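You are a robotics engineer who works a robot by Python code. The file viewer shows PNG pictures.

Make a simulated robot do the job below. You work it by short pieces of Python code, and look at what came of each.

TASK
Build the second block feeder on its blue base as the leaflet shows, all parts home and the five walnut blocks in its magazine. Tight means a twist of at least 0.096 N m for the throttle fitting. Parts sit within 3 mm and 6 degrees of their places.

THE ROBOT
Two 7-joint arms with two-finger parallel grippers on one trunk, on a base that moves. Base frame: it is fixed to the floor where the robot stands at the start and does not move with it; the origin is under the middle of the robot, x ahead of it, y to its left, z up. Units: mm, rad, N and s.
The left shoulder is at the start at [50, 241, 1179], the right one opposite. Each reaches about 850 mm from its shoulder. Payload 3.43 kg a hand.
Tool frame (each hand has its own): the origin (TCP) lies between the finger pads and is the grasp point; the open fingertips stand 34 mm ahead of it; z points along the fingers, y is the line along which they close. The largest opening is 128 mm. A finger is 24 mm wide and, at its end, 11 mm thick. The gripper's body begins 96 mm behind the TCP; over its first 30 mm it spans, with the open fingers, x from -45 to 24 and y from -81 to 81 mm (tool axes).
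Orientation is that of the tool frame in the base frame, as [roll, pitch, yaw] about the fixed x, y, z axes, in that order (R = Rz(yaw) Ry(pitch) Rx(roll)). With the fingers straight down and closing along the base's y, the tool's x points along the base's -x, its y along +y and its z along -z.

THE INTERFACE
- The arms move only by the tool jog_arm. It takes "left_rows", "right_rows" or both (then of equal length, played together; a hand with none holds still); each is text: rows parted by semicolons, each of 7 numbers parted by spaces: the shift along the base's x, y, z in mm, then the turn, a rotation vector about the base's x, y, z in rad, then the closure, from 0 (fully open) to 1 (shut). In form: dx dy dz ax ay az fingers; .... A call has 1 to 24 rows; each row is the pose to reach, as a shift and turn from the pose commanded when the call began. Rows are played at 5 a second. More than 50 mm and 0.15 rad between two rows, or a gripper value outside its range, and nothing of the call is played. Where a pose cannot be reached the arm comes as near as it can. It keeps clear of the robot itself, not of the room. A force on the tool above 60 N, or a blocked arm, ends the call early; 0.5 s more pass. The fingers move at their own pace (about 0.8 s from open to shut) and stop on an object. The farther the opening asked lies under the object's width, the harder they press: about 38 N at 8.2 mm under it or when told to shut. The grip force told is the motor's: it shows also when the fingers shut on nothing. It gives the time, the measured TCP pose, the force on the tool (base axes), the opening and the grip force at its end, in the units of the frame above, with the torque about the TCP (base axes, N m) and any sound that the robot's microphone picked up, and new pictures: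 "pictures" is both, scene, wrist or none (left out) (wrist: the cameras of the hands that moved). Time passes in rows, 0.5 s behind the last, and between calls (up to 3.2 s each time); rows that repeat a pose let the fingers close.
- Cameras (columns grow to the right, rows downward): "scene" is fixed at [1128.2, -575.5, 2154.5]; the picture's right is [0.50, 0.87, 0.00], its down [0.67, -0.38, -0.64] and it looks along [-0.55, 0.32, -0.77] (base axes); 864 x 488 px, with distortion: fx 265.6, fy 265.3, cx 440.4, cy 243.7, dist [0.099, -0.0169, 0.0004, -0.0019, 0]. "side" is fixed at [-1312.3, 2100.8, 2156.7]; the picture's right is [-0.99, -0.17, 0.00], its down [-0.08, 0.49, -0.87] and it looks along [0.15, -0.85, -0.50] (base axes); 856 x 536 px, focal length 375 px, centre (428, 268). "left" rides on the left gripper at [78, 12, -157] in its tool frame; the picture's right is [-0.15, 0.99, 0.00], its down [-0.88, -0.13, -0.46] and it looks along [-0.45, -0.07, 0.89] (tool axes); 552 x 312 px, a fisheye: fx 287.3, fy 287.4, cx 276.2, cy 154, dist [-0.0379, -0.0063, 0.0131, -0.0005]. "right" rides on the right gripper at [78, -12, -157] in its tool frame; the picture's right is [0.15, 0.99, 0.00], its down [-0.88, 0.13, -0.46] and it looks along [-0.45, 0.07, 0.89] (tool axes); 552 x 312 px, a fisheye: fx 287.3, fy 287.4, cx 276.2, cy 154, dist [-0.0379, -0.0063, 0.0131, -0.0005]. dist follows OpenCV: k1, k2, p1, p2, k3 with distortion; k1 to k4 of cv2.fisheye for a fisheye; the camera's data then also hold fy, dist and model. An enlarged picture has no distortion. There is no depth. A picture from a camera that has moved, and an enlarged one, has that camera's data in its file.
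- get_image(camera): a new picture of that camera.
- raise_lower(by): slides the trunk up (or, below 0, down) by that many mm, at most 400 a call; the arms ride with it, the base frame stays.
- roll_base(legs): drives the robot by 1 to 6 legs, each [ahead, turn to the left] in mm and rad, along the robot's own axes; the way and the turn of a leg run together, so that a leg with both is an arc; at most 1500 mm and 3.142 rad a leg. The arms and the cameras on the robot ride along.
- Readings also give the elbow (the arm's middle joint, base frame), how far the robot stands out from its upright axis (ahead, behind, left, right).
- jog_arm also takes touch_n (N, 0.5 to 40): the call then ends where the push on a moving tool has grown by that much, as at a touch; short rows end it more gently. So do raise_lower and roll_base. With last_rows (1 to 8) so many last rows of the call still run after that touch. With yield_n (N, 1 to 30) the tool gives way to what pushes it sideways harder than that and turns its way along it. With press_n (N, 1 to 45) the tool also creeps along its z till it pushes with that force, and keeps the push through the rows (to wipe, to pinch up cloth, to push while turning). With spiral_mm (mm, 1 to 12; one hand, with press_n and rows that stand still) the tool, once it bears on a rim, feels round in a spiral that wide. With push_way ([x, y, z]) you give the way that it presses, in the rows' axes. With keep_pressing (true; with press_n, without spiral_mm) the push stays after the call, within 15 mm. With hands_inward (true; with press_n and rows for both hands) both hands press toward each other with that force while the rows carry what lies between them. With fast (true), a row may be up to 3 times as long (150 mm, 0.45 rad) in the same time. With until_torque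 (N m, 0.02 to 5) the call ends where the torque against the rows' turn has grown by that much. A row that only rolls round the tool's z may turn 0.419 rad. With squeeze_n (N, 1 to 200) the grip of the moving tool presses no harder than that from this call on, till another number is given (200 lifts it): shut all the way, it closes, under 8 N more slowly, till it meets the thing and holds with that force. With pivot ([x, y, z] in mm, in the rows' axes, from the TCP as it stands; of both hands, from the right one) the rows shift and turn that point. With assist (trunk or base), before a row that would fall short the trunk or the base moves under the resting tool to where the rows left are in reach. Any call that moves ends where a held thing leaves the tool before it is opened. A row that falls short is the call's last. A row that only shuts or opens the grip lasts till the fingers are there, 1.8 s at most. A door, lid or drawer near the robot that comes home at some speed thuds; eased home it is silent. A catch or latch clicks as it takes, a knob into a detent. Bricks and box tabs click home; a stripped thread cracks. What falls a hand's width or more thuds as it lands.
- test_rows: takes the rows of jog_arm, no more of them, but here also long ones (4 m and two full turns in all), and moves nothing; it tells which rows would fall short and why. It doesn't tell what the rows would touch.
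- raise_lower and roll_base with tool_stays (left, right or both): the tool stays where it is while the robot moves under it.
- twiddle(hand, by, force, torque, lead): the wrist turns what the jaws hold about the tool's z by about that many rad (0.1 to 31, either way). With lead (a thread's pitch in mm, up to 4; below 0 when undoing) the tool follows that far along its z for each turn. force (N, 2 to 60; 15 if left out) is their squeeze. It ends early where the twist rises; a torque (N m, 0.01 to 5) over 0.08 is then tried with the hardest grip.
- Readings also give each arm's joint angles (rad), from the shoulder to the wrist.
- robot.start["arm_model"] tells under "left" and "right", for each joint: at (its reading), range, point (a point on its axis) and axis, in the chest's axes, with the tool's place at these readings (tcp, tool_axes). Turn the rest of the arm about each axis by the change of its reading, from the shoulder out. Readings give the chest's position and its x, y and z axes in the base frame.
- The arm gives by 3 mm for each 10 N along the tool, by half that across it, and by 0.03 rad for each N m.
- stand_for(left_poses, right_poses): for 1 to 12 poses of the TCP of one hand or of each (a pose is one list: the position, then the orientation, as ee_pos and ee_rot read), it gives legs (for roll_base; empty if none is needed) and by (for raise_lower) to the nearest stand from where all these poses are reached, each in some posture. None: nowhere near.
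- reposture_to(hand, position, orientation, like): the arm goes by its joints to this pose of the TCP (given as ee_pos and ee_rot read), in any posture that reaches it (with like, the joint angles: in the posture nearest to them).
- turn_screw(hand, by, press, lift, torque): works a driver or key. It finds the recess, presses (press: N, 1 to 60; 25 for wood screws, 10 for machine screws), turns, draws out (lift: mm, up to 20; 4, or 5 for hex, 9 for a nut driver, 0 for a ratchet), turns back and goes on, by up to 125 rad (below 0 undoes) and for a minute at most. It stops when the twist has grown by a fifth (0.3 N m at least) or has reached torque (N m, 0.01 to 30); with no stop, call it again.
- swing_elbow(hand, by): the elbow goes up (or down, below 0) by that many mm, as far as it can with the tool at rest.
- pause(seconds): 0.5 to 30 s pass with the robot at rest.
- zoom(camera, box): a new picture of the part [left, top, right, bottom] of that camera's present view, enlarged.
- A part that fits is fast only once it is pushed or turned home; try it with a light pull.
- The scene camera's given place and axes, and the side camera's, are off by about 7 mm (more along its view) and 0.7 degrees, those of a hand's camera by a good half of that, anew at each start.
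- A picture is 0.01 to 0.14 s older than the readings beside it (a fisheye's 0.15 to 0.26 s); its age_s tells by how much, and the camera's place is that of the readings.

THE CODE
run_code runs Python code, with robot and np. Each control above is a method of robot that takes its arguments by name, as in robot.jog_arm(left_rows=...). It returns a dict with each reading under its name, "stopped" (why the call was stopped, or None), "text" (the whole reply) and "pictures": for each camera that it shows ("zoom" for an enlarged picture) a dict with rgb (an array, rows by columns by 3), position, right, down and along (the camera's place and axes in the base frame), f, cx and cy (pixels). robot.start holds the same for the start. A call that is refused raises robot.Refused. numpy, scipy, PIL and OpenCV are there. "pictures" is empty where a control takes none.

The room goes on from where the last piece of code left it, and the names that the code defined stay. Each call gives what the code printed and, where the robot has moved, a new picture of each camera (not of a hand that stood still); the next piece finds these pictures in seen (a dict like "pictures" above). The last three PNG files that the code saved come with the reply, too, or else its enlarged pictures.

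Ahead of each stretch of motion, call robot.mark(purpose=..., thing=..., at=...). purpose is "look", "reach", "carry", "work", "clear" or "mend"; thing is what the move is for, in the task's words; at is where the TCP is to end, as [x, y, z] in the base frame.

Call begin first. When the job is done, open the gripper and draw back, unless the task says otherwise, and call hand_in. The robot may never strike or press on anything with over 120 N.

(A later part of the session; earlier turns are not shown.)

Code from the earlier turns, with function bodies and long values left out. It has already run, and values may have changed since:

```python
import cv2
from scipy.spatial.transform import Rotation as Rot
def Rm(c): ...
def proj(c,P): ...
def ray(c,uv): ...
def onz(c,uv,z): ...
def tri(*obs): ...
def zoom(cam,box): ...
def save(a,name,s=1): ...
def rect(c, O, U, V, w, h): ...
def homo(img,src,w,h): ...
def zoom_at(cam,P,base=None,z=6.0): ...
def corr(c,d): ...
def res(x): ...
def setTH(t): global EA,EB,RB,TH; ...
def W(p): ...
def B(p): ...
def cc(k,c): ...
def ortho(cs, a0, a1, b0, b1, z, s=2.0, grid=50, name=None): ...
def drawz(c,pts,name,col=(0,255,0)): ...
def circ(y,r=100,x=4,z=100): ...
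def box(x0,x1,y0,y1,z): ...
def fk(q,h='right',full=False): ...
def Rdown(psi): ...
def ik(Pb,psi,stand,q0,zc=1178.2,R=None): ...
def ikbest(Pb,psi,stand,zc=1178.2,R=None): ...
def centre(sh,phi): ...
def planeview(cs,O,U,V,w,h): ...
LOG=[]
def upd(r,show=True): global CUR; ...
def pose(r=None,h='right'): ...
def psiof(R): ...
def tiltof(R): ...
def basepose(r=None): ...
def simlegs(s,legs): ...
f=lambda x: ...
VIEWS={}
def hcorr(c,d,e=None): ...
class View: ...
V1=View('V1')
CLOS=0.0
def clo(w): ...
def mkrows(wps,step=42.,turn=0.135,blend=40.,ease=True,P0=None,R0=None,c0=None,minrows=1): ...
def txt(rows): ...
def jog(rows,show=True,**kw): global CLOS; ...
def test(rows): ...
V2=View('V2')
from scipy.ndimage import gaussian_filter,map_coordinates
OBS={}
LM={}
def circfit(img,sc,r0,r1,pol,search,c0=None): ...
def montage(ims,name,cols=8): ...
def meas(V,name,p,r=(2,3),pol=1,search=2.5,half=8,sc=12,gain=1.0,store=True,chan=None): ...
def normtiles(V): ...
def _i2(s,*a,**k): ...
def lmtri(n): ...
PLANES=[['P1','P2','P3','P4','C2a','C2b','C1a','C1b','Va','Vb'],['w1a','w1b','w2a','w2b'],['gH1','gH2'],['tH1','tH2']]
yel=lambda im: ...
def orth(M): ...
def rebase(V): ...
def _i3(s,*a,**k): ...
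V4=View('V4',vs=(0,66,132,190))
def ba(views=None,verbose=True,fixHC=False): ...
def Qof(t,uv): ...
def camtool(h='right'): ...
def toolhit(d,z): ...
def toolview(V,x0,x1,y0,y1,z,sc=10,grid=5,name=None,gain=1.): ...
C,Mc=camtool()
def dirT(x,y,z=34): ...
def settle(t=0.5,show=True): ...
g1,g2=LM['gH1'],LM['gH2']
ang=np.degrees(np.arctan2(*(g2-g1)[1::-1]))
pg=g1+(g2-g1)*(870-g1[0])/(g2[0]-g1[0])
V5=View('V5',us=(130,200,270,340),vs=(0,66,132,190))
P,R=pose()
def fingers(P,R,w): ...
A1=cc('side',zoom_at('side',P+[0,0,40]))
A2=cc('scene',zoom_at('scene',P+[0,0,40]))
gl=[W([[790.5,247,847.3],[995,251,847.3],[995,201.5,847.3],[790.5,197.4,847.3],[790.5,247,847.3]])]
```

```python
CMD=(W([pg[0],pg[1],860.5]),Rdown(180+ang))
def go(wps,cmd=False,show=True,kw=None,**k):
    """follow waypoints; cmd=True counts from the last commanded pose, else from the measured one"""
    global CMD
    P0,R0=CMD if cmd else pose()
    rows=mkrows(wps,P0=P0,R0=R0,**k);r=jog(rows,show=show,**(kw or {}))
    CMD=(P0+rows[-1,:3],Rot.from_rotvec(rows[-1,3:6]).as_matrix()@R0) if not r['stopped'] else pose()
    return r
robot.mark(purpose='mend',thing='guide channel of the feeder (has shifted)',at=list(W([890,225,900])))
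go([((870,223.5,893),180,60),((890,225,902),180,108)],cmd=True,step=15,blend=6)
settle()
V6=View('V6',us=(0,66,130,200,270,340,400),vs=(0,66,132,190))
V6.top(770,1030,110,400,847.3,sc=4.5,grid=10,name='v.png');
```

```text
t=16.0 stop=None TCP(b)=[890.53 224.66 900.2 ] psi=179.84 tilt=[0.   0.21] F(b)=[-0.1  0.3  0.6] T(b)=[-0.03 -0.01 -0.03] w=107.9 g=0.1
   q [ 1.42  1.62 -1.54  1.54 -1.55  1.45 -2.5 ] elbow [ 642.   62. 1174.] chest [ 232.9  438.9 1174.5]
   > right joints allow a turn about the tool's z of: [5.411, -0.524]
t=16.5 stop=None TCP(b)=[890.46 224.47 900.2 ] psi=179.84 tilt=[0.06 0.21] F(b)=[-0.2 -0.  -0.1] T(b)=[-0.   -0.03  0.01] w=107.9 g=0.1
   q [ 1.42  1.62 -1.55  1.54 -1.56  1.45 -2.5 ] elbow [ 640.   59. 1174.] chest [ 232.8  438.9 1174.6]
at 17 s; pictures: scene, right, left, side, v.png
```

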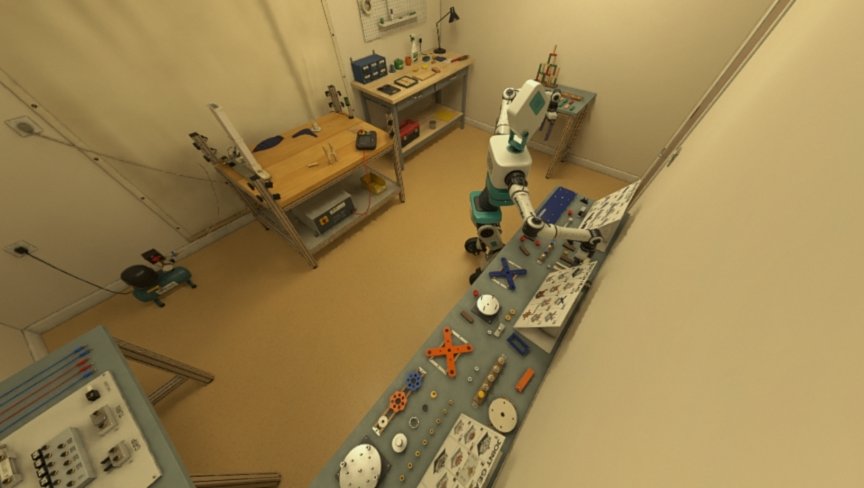

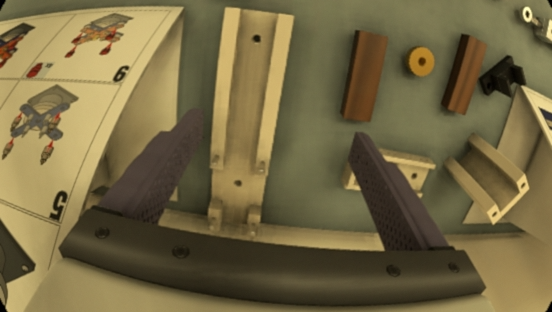

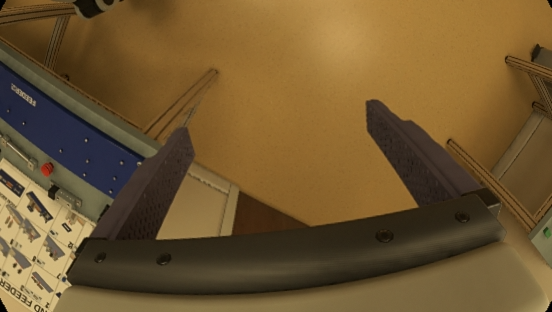

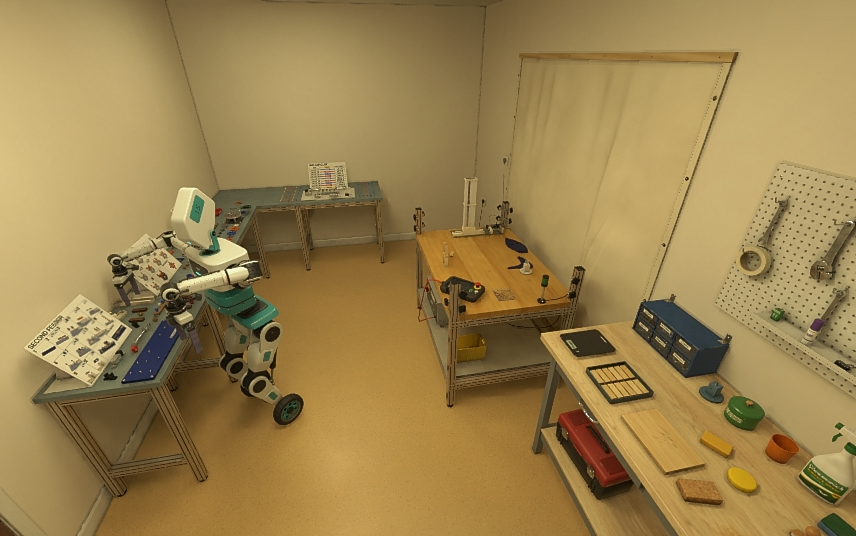

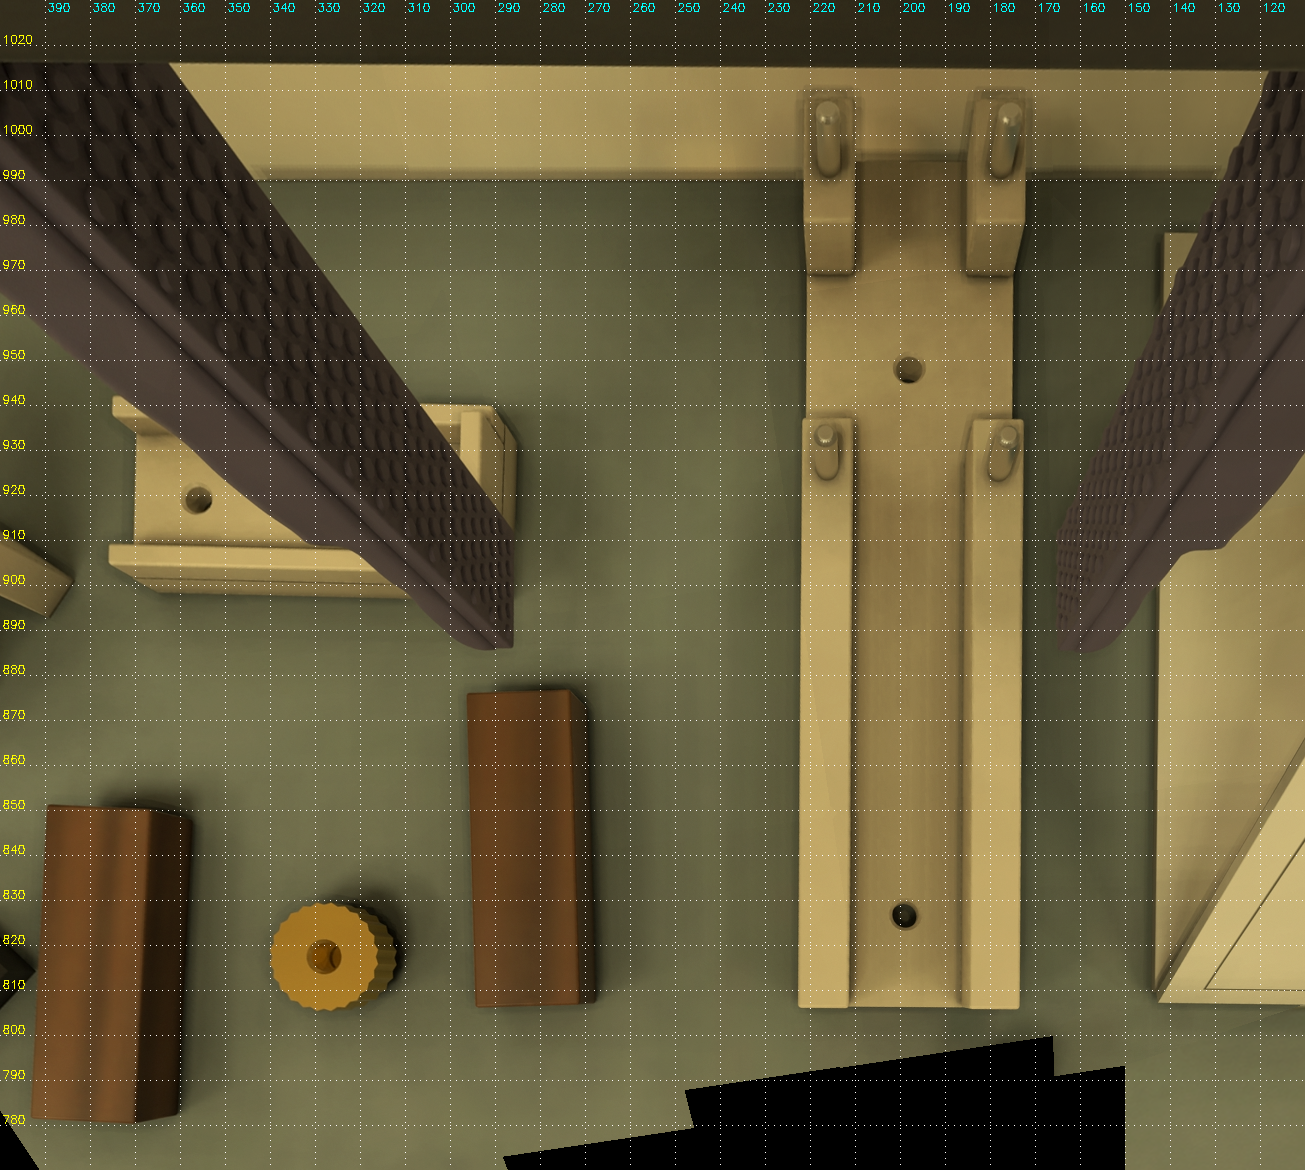

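```python
robot.mark(purpose='reach',thing='guide channel of the feeder',at=list(W([894,223,860.5])))
r=go([((894,223,888),180,108),((894,223,860.5),180,108)],step=14,blend=4,kw=dict(touch_n=5))
def grip(w,n=4,hold=1,show=True,**kw):
    cs=list(np.linspace(CLOS,clo(w),n+1)[1:])+[clo(w)]*hold
    return jog([[0,0,0,0,0,0,c] for c in cs],show=show,**kw)
if not r['stopped']:
    grip(36,n=5,hold=2)
    V7=View('V7',us=(130,200,270,340),vs=(0,66,132,190))
    toolview(V7,-110,100,-60,60,V7.P[2]-847.3,sc=5,grid=10,name='v.png');
```

```text
t=18.6 stop=None TCP(b)=[894.3  224.72 860.7 ] psi=179.84 tilt=[0.   0.21] F(b)=[-0.5  0.1 -0.5] T(b)=[-0.02  0.02  0.01] w=107.9 g=0.2
   q [ 1.35  1.58 -1.6   1.49 -1.54  1.32 -2.51] elbow [ 650.   69. 1167.] chest [ 232.9  438.9 1174.6]
   > right joints allow a turn about the tool's z of: [5.411, -0.349]
t=21.4 stop=None TCP(b)=[894.2  224.44 860.9 ] psi=179.67 tilt=[-0.11  0.15] F(b)=[-0.1 -0.7  2. ] T(b)=[0.   0.27 0.08] w=49.9 g=38.3
   q [ 1.35  1.58 -1.6   1.49 -1.54  1.32 -2.51] elbow [ 650.   69. 1167.] chest [ 232.8  438.9 1174.6]
   > right joints allow a turn about the tool's z of: [5.411, -0.349]
at 21 s; pictures: scene, right, side, v.png
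```

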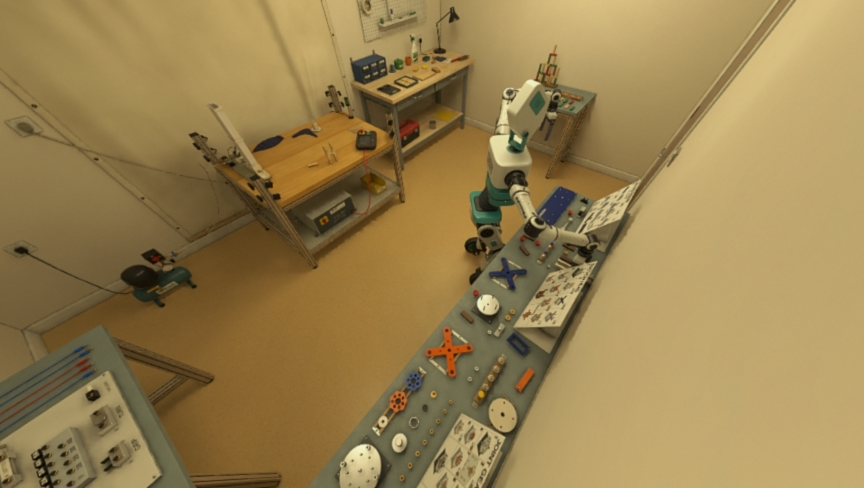

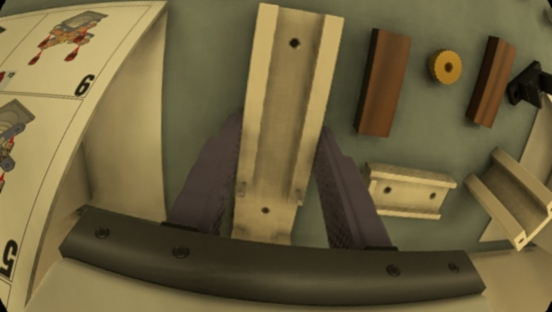

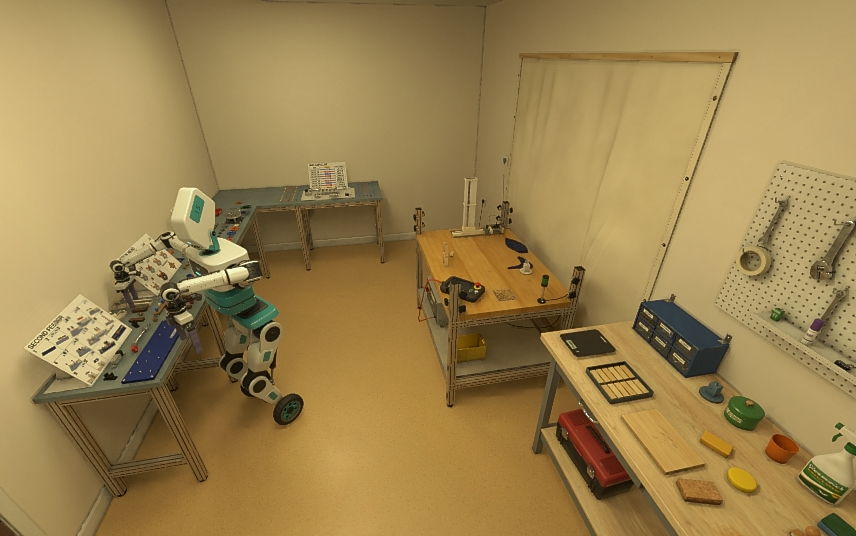

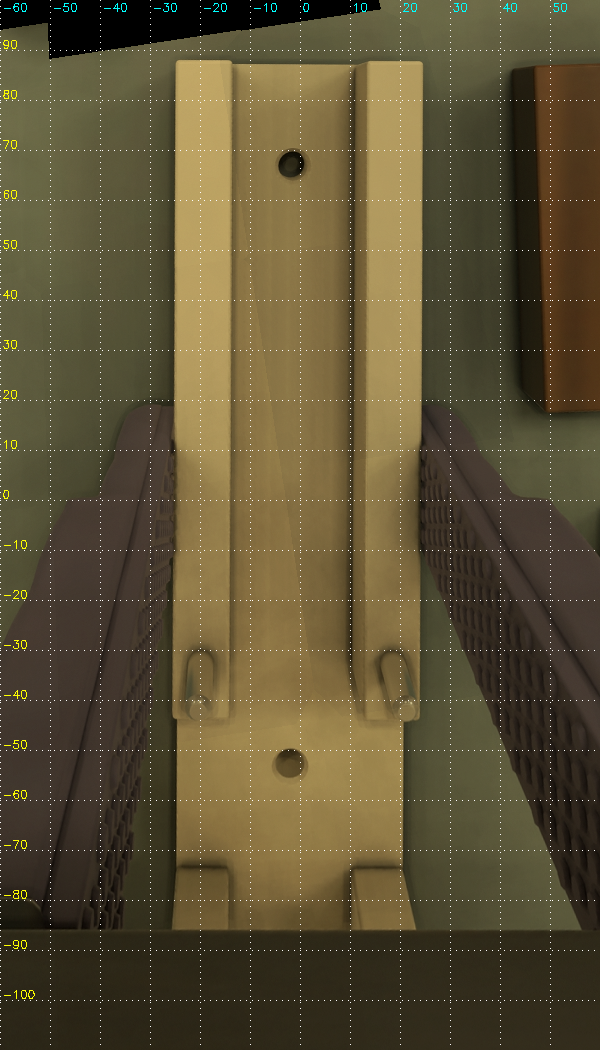

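```python
def visible(V,p,margin=6):
    uv=proj(V.cam(),W(p))[0];return margin<uv[0]<552-margin and margin<uv[1]<235
def patch(V,p,half,sc): return V.top(p[0]-half,p[0]+half,p[1]-half,p[1]+half,p[2],sc,grid=0)
def feat(img,sc):
    g=np.log(img.astype(np.float32).mean(2)+12);return (gaussian_filter(g,0.2*sc)-gaussian_filter(g,1.5*sc)).astype(np.float32)
REF={}
def defref(V,name,p,half=7):
    REF[name]=(V.name,half);OBS[(V.name,name)]=V.dirQ(p);LM[name]=np.array(p,float)
def hit(V,name,z):
    c=V.cam();d=OBS[(V.name,name)]@Rm(c);return B(c['position']+d*(z-c['position'][2])/d[2])
def match(V,name,search=4,sc=8):
    vr,half=REF[name];Vr=VIEWS[vr];p=hit(Vr,name,LM[name][2])
    T=patch(Vr,p,half,sc);I=patch(V,p,half+search,sc)
    m=cv2.matchTemplate(feat(I,sc),feat(T,sc),cv2.TM_CCOEFF_NORMED);j,i=np.unravel_index(m.argmax(),m.shape);dx=dy=0
    if 0<i<m.shape[1]-1 and 0<j<m.shape[0]-1:
        dx=.5*(m[j,i-1]-m[j,i+1])/(m[j,i-1]-2*m[j,i]+m[j,i+1]);dy=.5*(m[j-1,i]-m[j+1,i])/(m[j-1,i]-2*m[j,i]+m[j+1,i])
    q=p+np.array([search-(j+dy)/sc,search-(i+dx)/sc,0]);ok=m.max()>0.7
    if ok: OBS[(V.name,name)]=V.dirQ(q)
    im=np.ascontiguousarray(I);cv2.drawMarker(im,(int(i+half*sc),int(j+half*sc)),(0,255,0) if ok else (255,0,0),0,10)
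    cv2.putText(im,'%s %s %.2f'%(V.name,name,m.max()),(2,12),0,0.42,(255,255,0),1);cv2.putText(im,'%.2f %.2f'%tuple((q-p)[:2]),(2,im.shape[0]-4),0,0.42,(255,255,0),1)
    return q,im
ims=[]
for n,b in(('tF',607),('tE',584),('tD',570),('tR',543),('t2',525)):
    defref(V2,n,(555,b,835.),9);ims.append(match(V1,n)[1])
PLANES.append(['tF','tE','tD','tR','t2'])
NUT=dict(r=(12,13),pol=1,search=2,sc=8,chan=yel)
for V in(V5,V6,V7): ims.append(meas(V,'nut2',LM['nut2'],**NUT)[1])
ims.append(meas(V5,'spc',LM['spc'],r=(7.5,8.6),pol=1,search=2,sc=8)[1])
for V in(V4,V5,V6,V7):
    for n,p in(('tH1',LM['tH1']),('tH2',LM['tH1']+[-1.8,-50,0])):
        if (V.name,n) in[('V4','tH1'),('V5','tH2'),('V6','tH1'),('V7','tH1'),('V7','tH2')]: ims.append(meas(V,n,p,r=(2.9,3.3),pol=-1,search=2)[1])
for n,p in(('G1',(827.5,224,830.3)),('G2',(960,223.5,830.3))): q,im=meas(V7,n,p,r=(2.9,3.3),pol=-1,search=2.5);ims.append(im)
montage(ims,'v.png',7)
for n in ba(): print(n,LM[n])
```

```text
HC [-1.051 -3.869  1.541] [-0.104 -0.098 -0.249] sd [0.542 0.614 0.373] [0.17  0.143 0.086] rms 0.429
  V1 [-0.484 -0.871  0.125] [-0.174  0.159  0.076]
  V2 [0.617 0.053 1.351] [-0.029  0.178 -0.026]
  V3 [ 0.746 -0.395  0.008] [ 0.241  0.278 -0.038]
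  V4 [ 0.506 -0.177 -0.02 ] [-0.066  0.044 -0.026]
  V5 [-0.319  0.034  0.21 ] [ 0.105 -0.088 -0.313]
  V6 [0.556 1.648 0.307] [ 0.204  0.033 -0.142]
  V7 [-0.274 -0.527 -0.76 ] [-0.205 -0.247  0.266]
  worst [('V7', 'tH2', 2.74), ('V5', 'tH2', 1.56), ('V1', 'tH2', 0.88), ('V5', 'nut2', 0.65), ('V4', 'tH1', 0.58)]
C1a [642.904 863.63  842.587]
C1b [602.909 863.535 842.581]
C2a [642.741 790.677 842.592]
C2b [602.817 790.669 842.593]
P1 [622.256 467.005 842.586]
P2 [622.285 516.877 842.59 ]
P3 [622.372 582.572 842.587]
P4 [622.611 714.806 842.59 ]
Va [555.837 776.183 842.583]
Vb [556.063 868.051 842.581]
eye [725.952 460.206 834.637]
gH1 [813.452 222.007 830.238]
gH2 [946.297 224.672 830.243]
nut [712.181 414.915 834.59 ]
nut2 [818.892 337.951 834.471]
port1 [727.956 503.555 841.505]
spc [785.142 171.269 840.452]
t2 [555.907 524.048 837.021]
tD [555.894 568.683 837.027]
tE [555.871 582.644 837.022]
tF [555.86  605.497 837.022]
tH1 [930.159 372.482 828.454]
tH2 [927.068 322.833 828.441]
tR [555.896 541.927 837.021]
w1a [597.953 396.291 910.396]
w1b [597.199 358.039 910.402]
at 21 s; pictures: v.png
```

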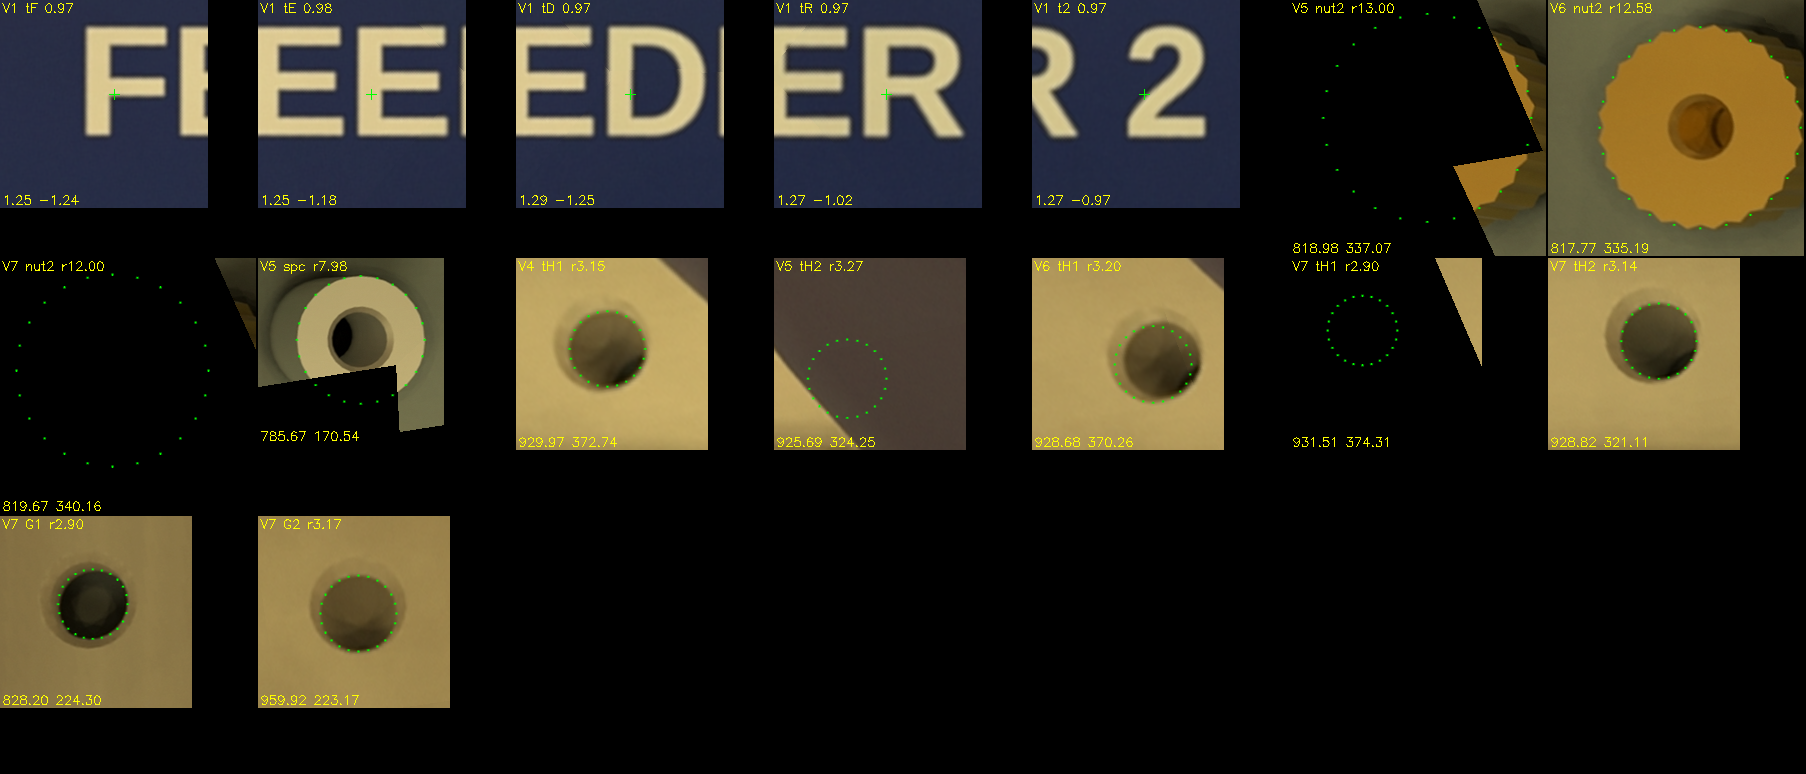

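```python
for k in[('V5','nut2'),('V7','nut2'),('V5','tH2'),('V7','tH1'),('V5','spc'),('V6','tH1')]: OBS.pop(k,None)
def addtiles(V,us,vs):
    V.tiles+=[zoom(V.hand,[l,t,l+80,t+80]) for t in vs for l in us];raw=V.raw;V.raw=V.given;normtiles(V);V.raw=raw
addtiles(V7,(0,66,405,472),(0,66,132,190))
NL=np.array([-np.cos(np.radians(30)),0,np.sin(np.radians(30))])
def basis(n):
    n=np.array(n,float);u=np.array([0,1.,0]);u=u-n*(n@u);u/=np.linalg.norm(u);return np.cross(u,n),u   # 'up', 'left'
def patchn(V,p,n,half,sc):
    up,lf=basis(n);w=int(round(2*half*sc));ii,jj=np.meshgrid(np.arange(w),np.arange(w))
    return V.sample(W(np.array(p)+np.outer(half-jj.ravel()/sc,up)+np.outer(half-ii.ravel()/sc,lf))).reshape(w,w,3)
def defref(V,name,p,half=7,n=(0,0,1.)):
    REF[name]=(V.name,half,np.array(n,float));OBS[(V.name,name)]=V.dirQ(p);LM[name]=np.array(p,float)
for k in REF: REF[k]=(REF[k][0],REF[k][1],np.array([0,0,1.]))
def hitn(V,name,p,n):
    c=V.cam();d=B(OBS[(V.name,name)]@Rm(c));C=B(c['position']);return C+d*((p-C)@n)/(d@n)
def match(V,name,search=4,sc=6,thr=0.8):
    vr,half,n=REF[name];Vr=VIEWS[vr];p=hitn(Vr,name,LM[name],n);up,lf=basis(n)
    T=patchn(Vr,p,n,half,sc);I=patchn(V,p,n,half+search,sc)
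    m=cv2.matchTemplate(feat(I,sc),feat(T,sc),cv2.TM_CCOEFF_NORMED);j,i=np.unravel_index(m.argmax(),m.shape);dx=dy=0;ok=m.max()>thr
    if 0<i<m.shape[1]-1 and 0<j<m.shape[0]-1:
        dx=.5*(m[j,i-1]-m[j,i+1])/(m[j,i-1]-2*m[j,i]+m[j,i+1]);dy=.5*(m[j-1,i]-m[j+1,i])/(m[j-1,i]-2*m[j,i]+m[j+1,i])
    else: ok=False
    if (I[j:j+len(T),i:i+len(T)].sum(2)==0).mean()>0.01: ok=False
    q=p+up*(search-(j+dy)/sc)+lf*(search-(i+dx)/sc)
    if ok: OBS[(V.name,name)]=V.dirQ(q)
    else: OBS.pop((V.name,name),None)
    im=np.ascontiguousarray(I);cv2.drawMarker(im,(int(i+half*sc),int(j+half*sc)),(0,255,0) if ok else (255,0,0),0,10)
    cv2.putText(im,'%s %s %.2f'%(V.name,name,m.max()),(2,12),0,0.4,(255,255,0),1);cv2.putText(im,'%.1f %.1f %.1f'%tuple(q-p),(2,im.shape[0]-4),0,0.4,(255,255,0),1)
    return (q if ok else None),im
save(np.hstack([patchn(V4,[850,30,898],NL,120,3),patchn(V2,[835,600,890],NL,120,3)]),'v.png')
V7.top(770,1000,270,500,837,sc=4.5,grid=10,name='v2.png');
```

```text
at 21 s; pictures: v.png, v2.png
```

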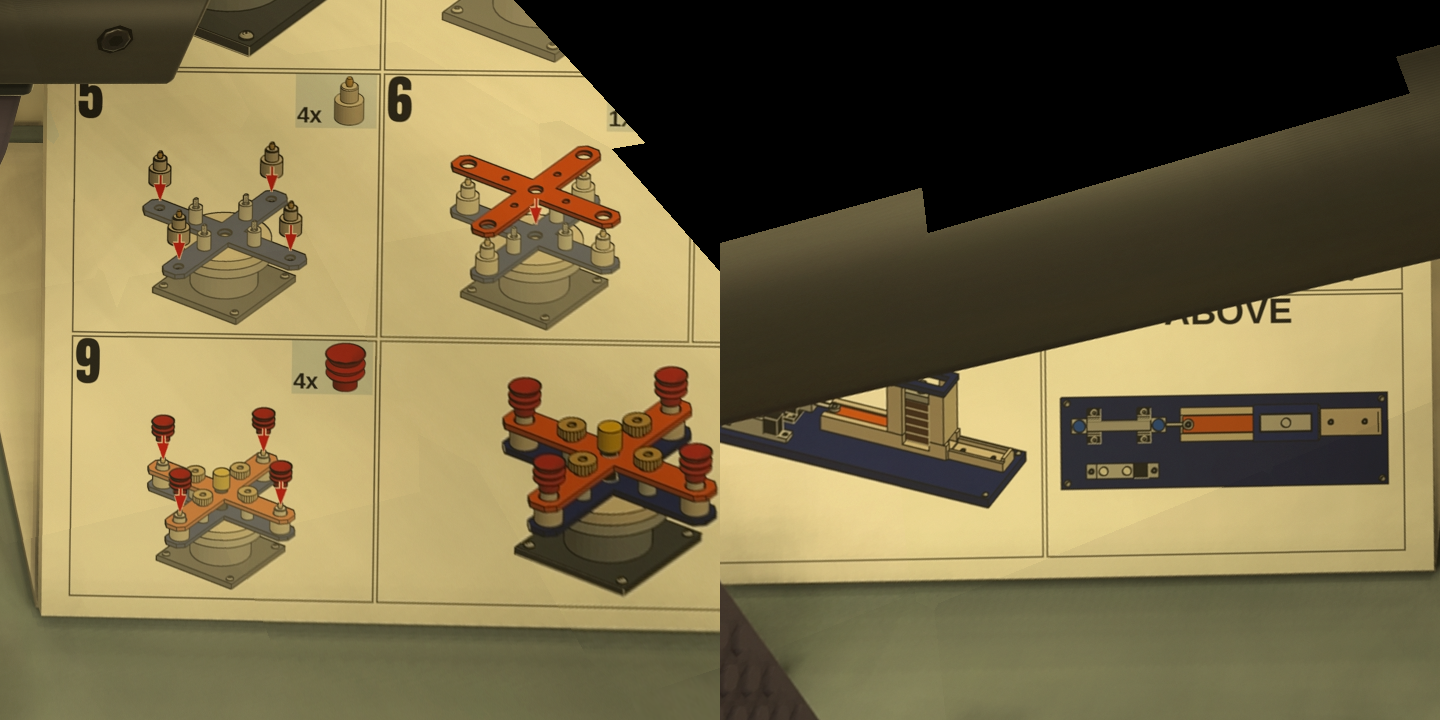

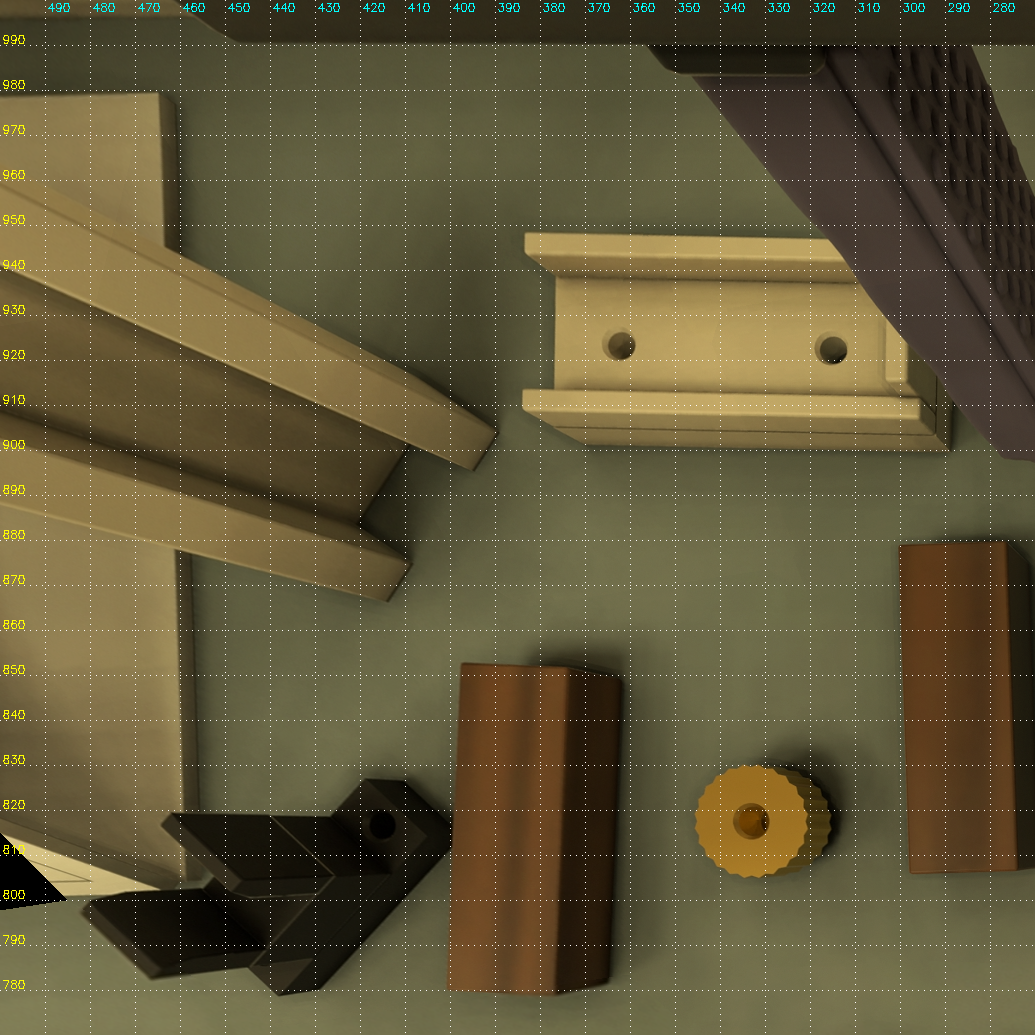

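```python
up,lf=basis(NL);ims=[]
def lp(c,x,y): return np.array(c)+up*(120-y/3)+lf*(120-x/3)
for n,(x,y) in {'s9':(88,360),'s4x':(310,378),'sc':(230,570),'sd':(165,440),'se':(180,255),'sf':(620,575)}.items():
    defref(V4,n,lp([850,30,898],x,y),8,NL)
    for V in(V2,V5,V6,V7):
        if visible(V,LM[n]): 
            q,im=match(V,n,search=10);ims.append(im) if q is not None else None
for n,(x,y) in {'fa':(655,470),'fb':(470,425),'fc':(385,455),'fd':(280,470),'fe':(565,422)}.items():
    defref(V2,n,lp([835,600,890],x,y),8,NL)
    for V in(V1,V4,V6):
        if visible(V,LM[n]): 
            q,im=match(V,n,search=10);ims.append(im) if q is not None else None
ims.append(meas(V7,'nut2',LM['nut2'],**{**NUT,'search':3})[1])
ims.append(meas(V6,'tH1',LM['tH1']+[-1,-2,0],r=(2.9,3.3),pol=-1,search=2)[1]);ims.append(meas(V7,'tH1',LM['tH1'],r=(2.9,3.3),pol=-1,search=3)[1])
ims.append(meas(V1,'tH1',LM['tH1'],r=(2.9,3.3),pol=-1,search=2)[1]);ims.append(meas(V1,'tH2',LM['tH2'],r=(2.9,3.3),pol=-1,search=2)[1])
montage(ims,'v.png',7)
for V in(V1,V4,V5,V6,V7): V.sp=1.0;V.sr=0.003
for n in ba(): print(n,LM[n])
```

```text
HC [-0.794 -2.782  1.604] [ 0.201 -0.162 -0.269] sd [0.461 0.577 0.374] [0.16  0.121 0.085] rms 0.061
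  V1 [-0.599 -0.417 -0.11 ] [0.055 0.048 0.024]
  V2 [ 0.686 -0.065  0.94 ] [ 0.136  0.051 -0.065]
  V3 [ 0.544 -0.342 -0.605] [ 0.124  0.196 -0.129]
  V4 [ 0.464 -0.322 -0.651] [-0.147 -0.001 -0.123]
  V6 [0.129 0.748 1.187] [ 0.035  0.037 -0.128]
  V7 [-0.154  0.096 -0.202] [ 0.044 -0.033  0.019]
  worst [('V2', 'gH1', 0.3), ('V2', 'fa', 0.17), ('V4', 'gH1', 0.15), ('V1', 'fa', 0.14), ('V1', 'spc', 0.1)]
C1a [643.094 863.96  841.744]
C1b [603.072 863.95  841.74 ]
C2a [642.874 790.981 841.749]
C2b [602.919 791.053 841.752]
P1 [622.113 467.017 841.745]
P2 [622.183 516.961 841.748]
P3 [622.324 582.74  841.745]
P4 [622.669 715.101 841.748]
Va [555.877 776.648 841.745]
Vb [556.19  868.564 841.742]
eye [725.949 460.077 833.6  ]
fa [818.578 502.209 854.747]
fb [825.423 563.885 868.699]
fc [820.111 592.17  860.37 ]
fe [826.261 532.19  869.087]
gH1 [813.159 221.601 829.267]
gH2 [945.866 224.115 829.259]
nut [712.074 414.777 833.775]
nut2 [818.372 337.511 833.705]
port1 [727.946 503.496 840.617]
s4x [845.592  48.232 895.148]
s9 [849.054 121.085 899.316]
sc [813.877  74.128 839.711]
sd [835.615  95.633 876.695]
se [866.275  90.973 929.745]
sf [812.482 -52.829 840.689]
spc [784.67  171.04  839.961]
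t2 [555.701 524.214 836.255]
tD [555.729 568.908 836.262]
tE [555.718 582.886 836.257]
tF [555.728 605.766 836.257]
tH1 [930.712 371.768 826.803]
tH2 [929.29  321.795 826.8  ]
tR [555.706 542.118 836.255]
w1a [597.844 396.212 909.508]
w1b [597.057 357.866 909.514]
at 21 s; pictures: v.png
```

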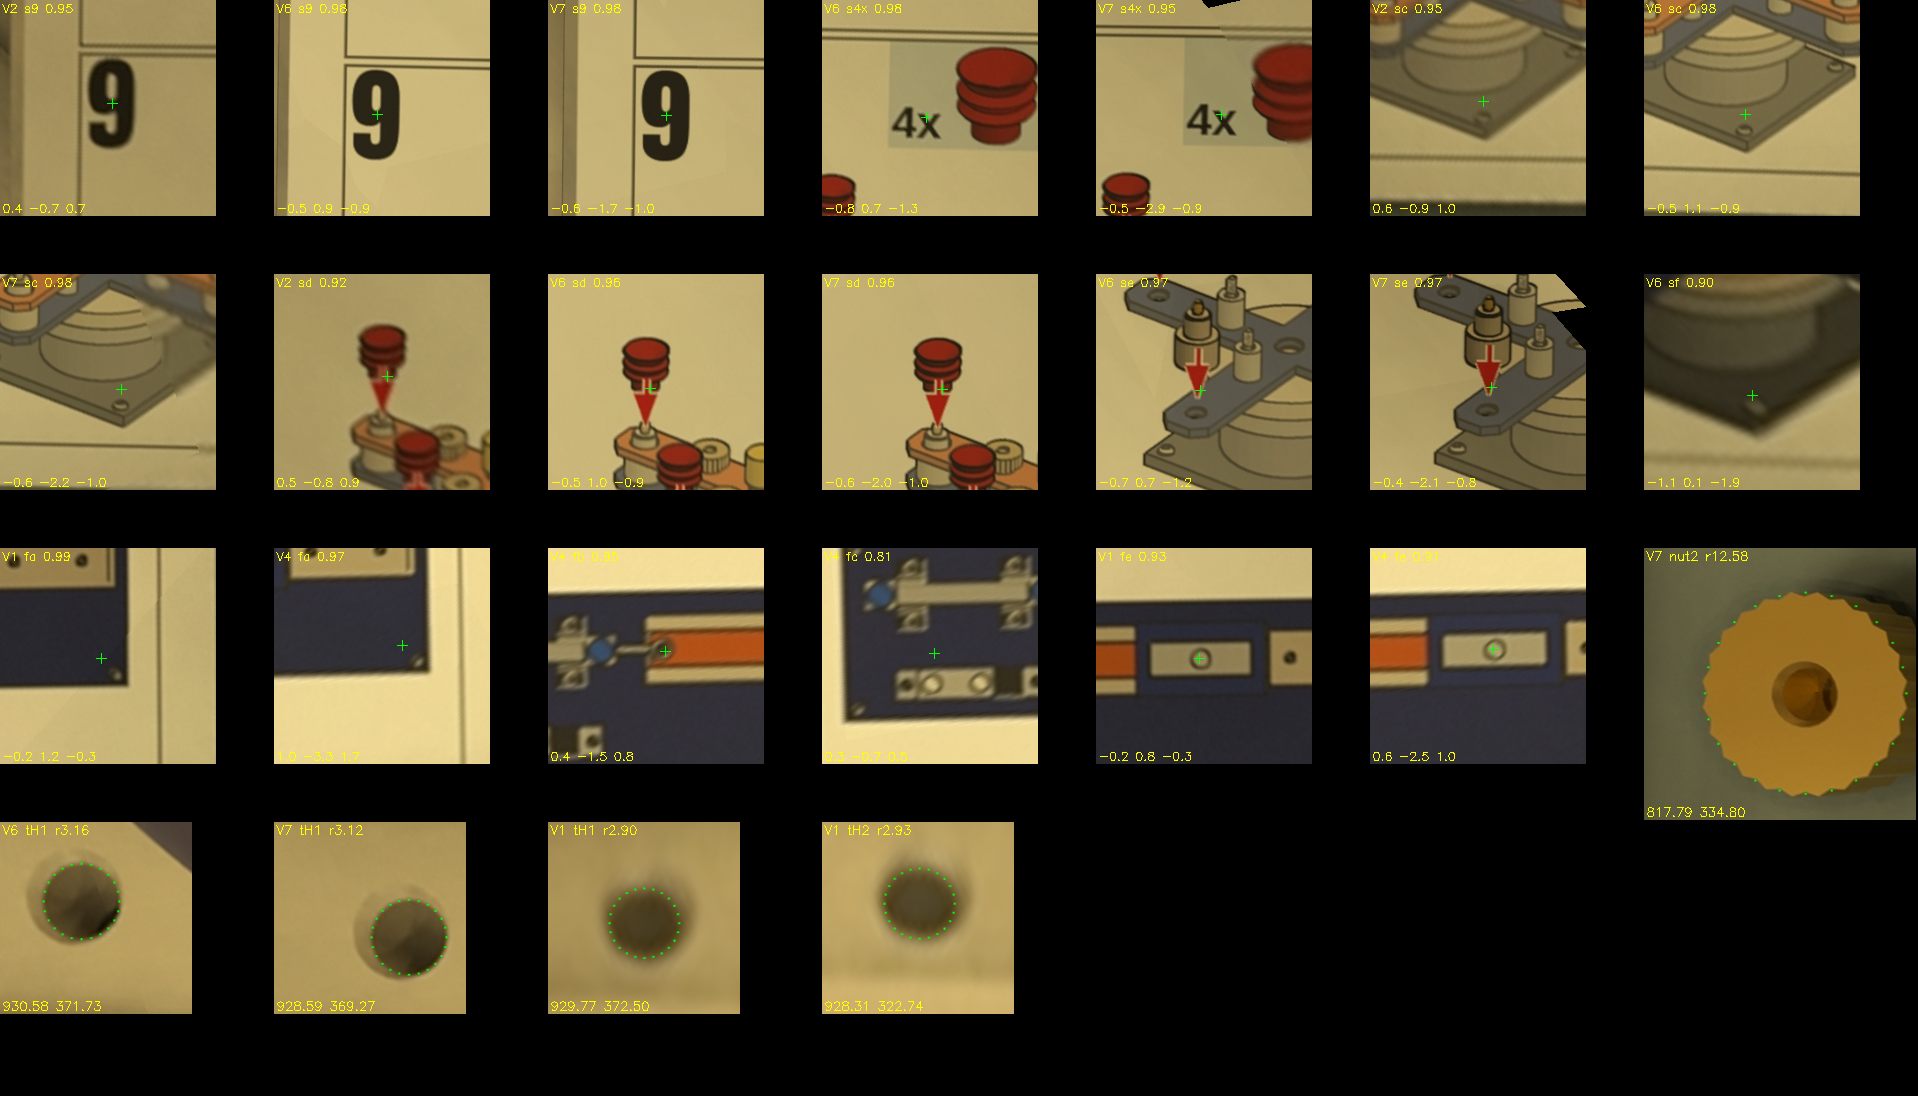

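```python
def truepose(V):
    c=V.cam();C,Mc=camtool(V.hand);R=Rm(c).T@Mc.T;return c['position']-R@C,R
def totool(V,pb): P,R=truepose(V);return R.T@(W(pb)-P)
def fromtool(V,pt): P,R=truepose(V);return B(P+R@np.array(pt))
ims=[];GH=[]
for n,p in(('G1',(827.8,224,829.7)),('G2',(960.3,223.5,829.7))):
    q,im=meas(V7,n,p,r=(3.8,4.3),pol=0,search=1.5,sc=24,store=False);ims.append(im);GH.append(totool(V7,q));print(q,GH[-1])
print(np.linalg.norm(GH[0]-GH[1]),B(truepose(V7)[0]),tiltof(truepose(V7)[1]))
montage(ims,'v.png')
def fitpose(tool_pts,targets,R0):
    """level pose (keeping the tilt of R0) that puts the tool points over the targets in a, b; returns TCP (bench a,b), R"""
    A=np.array([B(R0@p) for p in tool_pts])[:,:2];T=np.array(targets)[:,:2];A0=A-A.mean(0);T0=T-T.mean(0)
    t=np.arctan2((A0[:,0]*T0[:,1]-A0[:,1]*T0[:,0]).sum(),(A0*T0).sum());R=Rot.from_euler('z',t).as_matrix()@R0
    return T.mean(0)-np.array([B(R@p) for p in tool_pts])[:,:2].mean(0),R
Pg,Rg=truepose(V7);ZG=Pg[2]-821.3   # TCP height over the part's underside
ab,Rt=fitpose(GH,[LM['P4'],LM['P3']],Rg);print(ab,psiof(Rt),ZG)
rows=mkrows([((890,228,905),None,None),((790,330,975),150,None),((650,600,960),95,None),((*ab,915),Rt,None),((*ab,836.1+ZG+14),Rt,None)],P0=Pg,R0=Rg,blend=[25,80,60,20]);test(rows)
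```

```text
[828.548 225.46  829.7  ] [65.453  0.465 31.094]
[960.939 223.395 829.7  ] [-66.948  -0.887  30.902]
132.40760056580726 [894.04  224.538 860.7  ] [-0.08   0.193]
[622.598 649.625] 90.43569980026605 39.399708033997285
16 every row is in reach
at 21 s; pictures: scene, side, v.png
```

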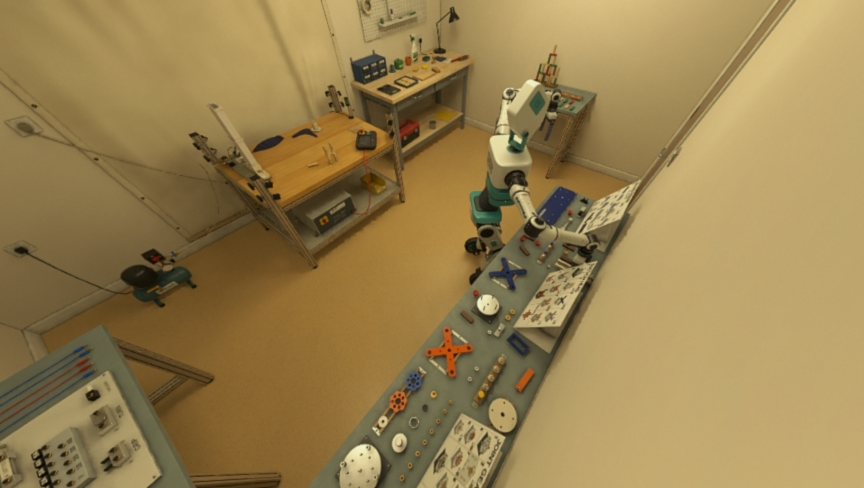

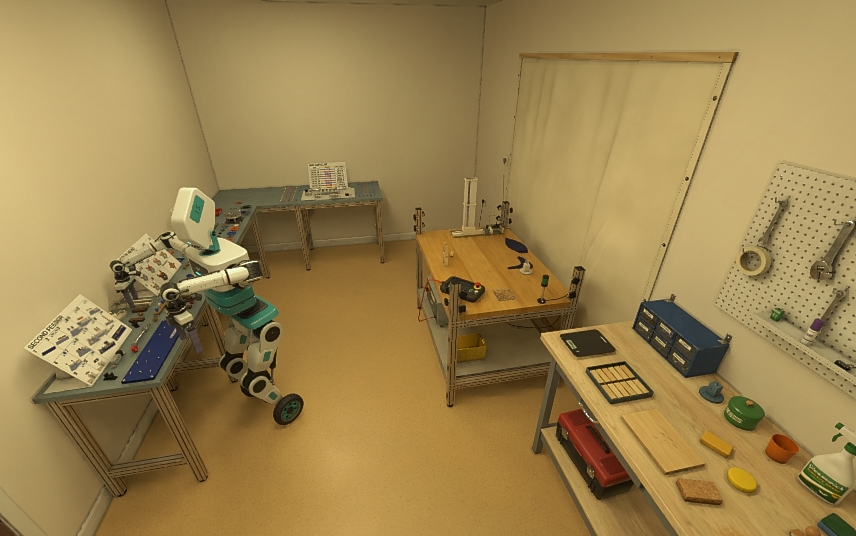

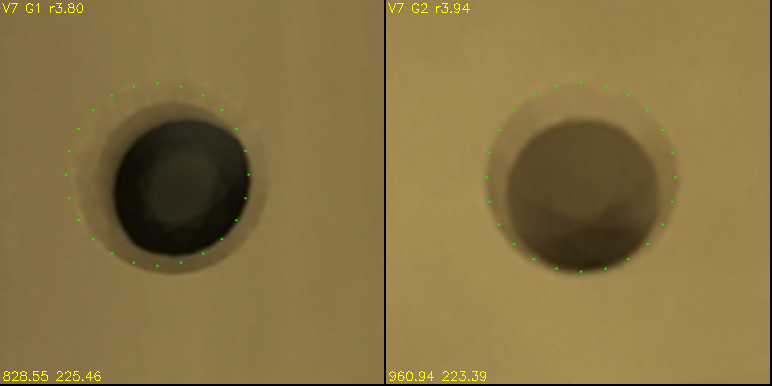

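```python
GH[0]=totool(V7,[828.36,224.86,829.7]);ab,Rt=fitpose(GH,[LM['P4'],LM['P3']],Rg);print(ab,psiof(Rt))
CMD=(Pg,Rg)
robot.mark(purpose='carry',thing='guide channel onto its pins on the blue base',at=list(W([*ab,836.1+ZG])))
go([((888,228,905),None,None),((790,330,975),150,None),((650,600,960),95,None),((*ab,915),Rt,None),((*ab,836.1+ZG+12),Rt,None)],cmd=True,blend=[25,80,60,20],step=36)
settle()
V8=View('V8')
V8.top(500,830,500,780,836.2,sc=4.5,grid=10,name='v.png');
```

```text
[622.902 649.533] 90.17529234247405
t=25.4 stop=None TCP(b)=[622.96 650.11 887.2 ] psi=90.11 tilt=[-0.03  0.11] F(b)=[ 1.  -0.3 -2. ] T(b)=[0.04 0.02 0.02] w=49.9 g=38.3
   q [ 1.45  0.53 -1.59  1.8  -1.69  1.52  0.42] elbow [ 730.  370. 1141.] chest [ 234.4  437.8 1175.6]
   > right joints allow a turn about the tool's z of: [2.618, -3.316]
t=25.9 stop=None TCP(b)=[622.76 649.87 887.5 ] psi=90.22 tilt=[-0.03  0.11] F(b)=[-0.2  0.3 -0.9] T(b)=[ 0.02 -0.03  0.01] w=49.9 g=38.0
   q [ 1.45  0.53 -1.59  1.8  -1.69  1.52  0.42] elbow [ 730.  370. 1141.] chest [ 234.4  437.8 1175.6]
at 26 s; pictures: scene, right, side, v.png
```

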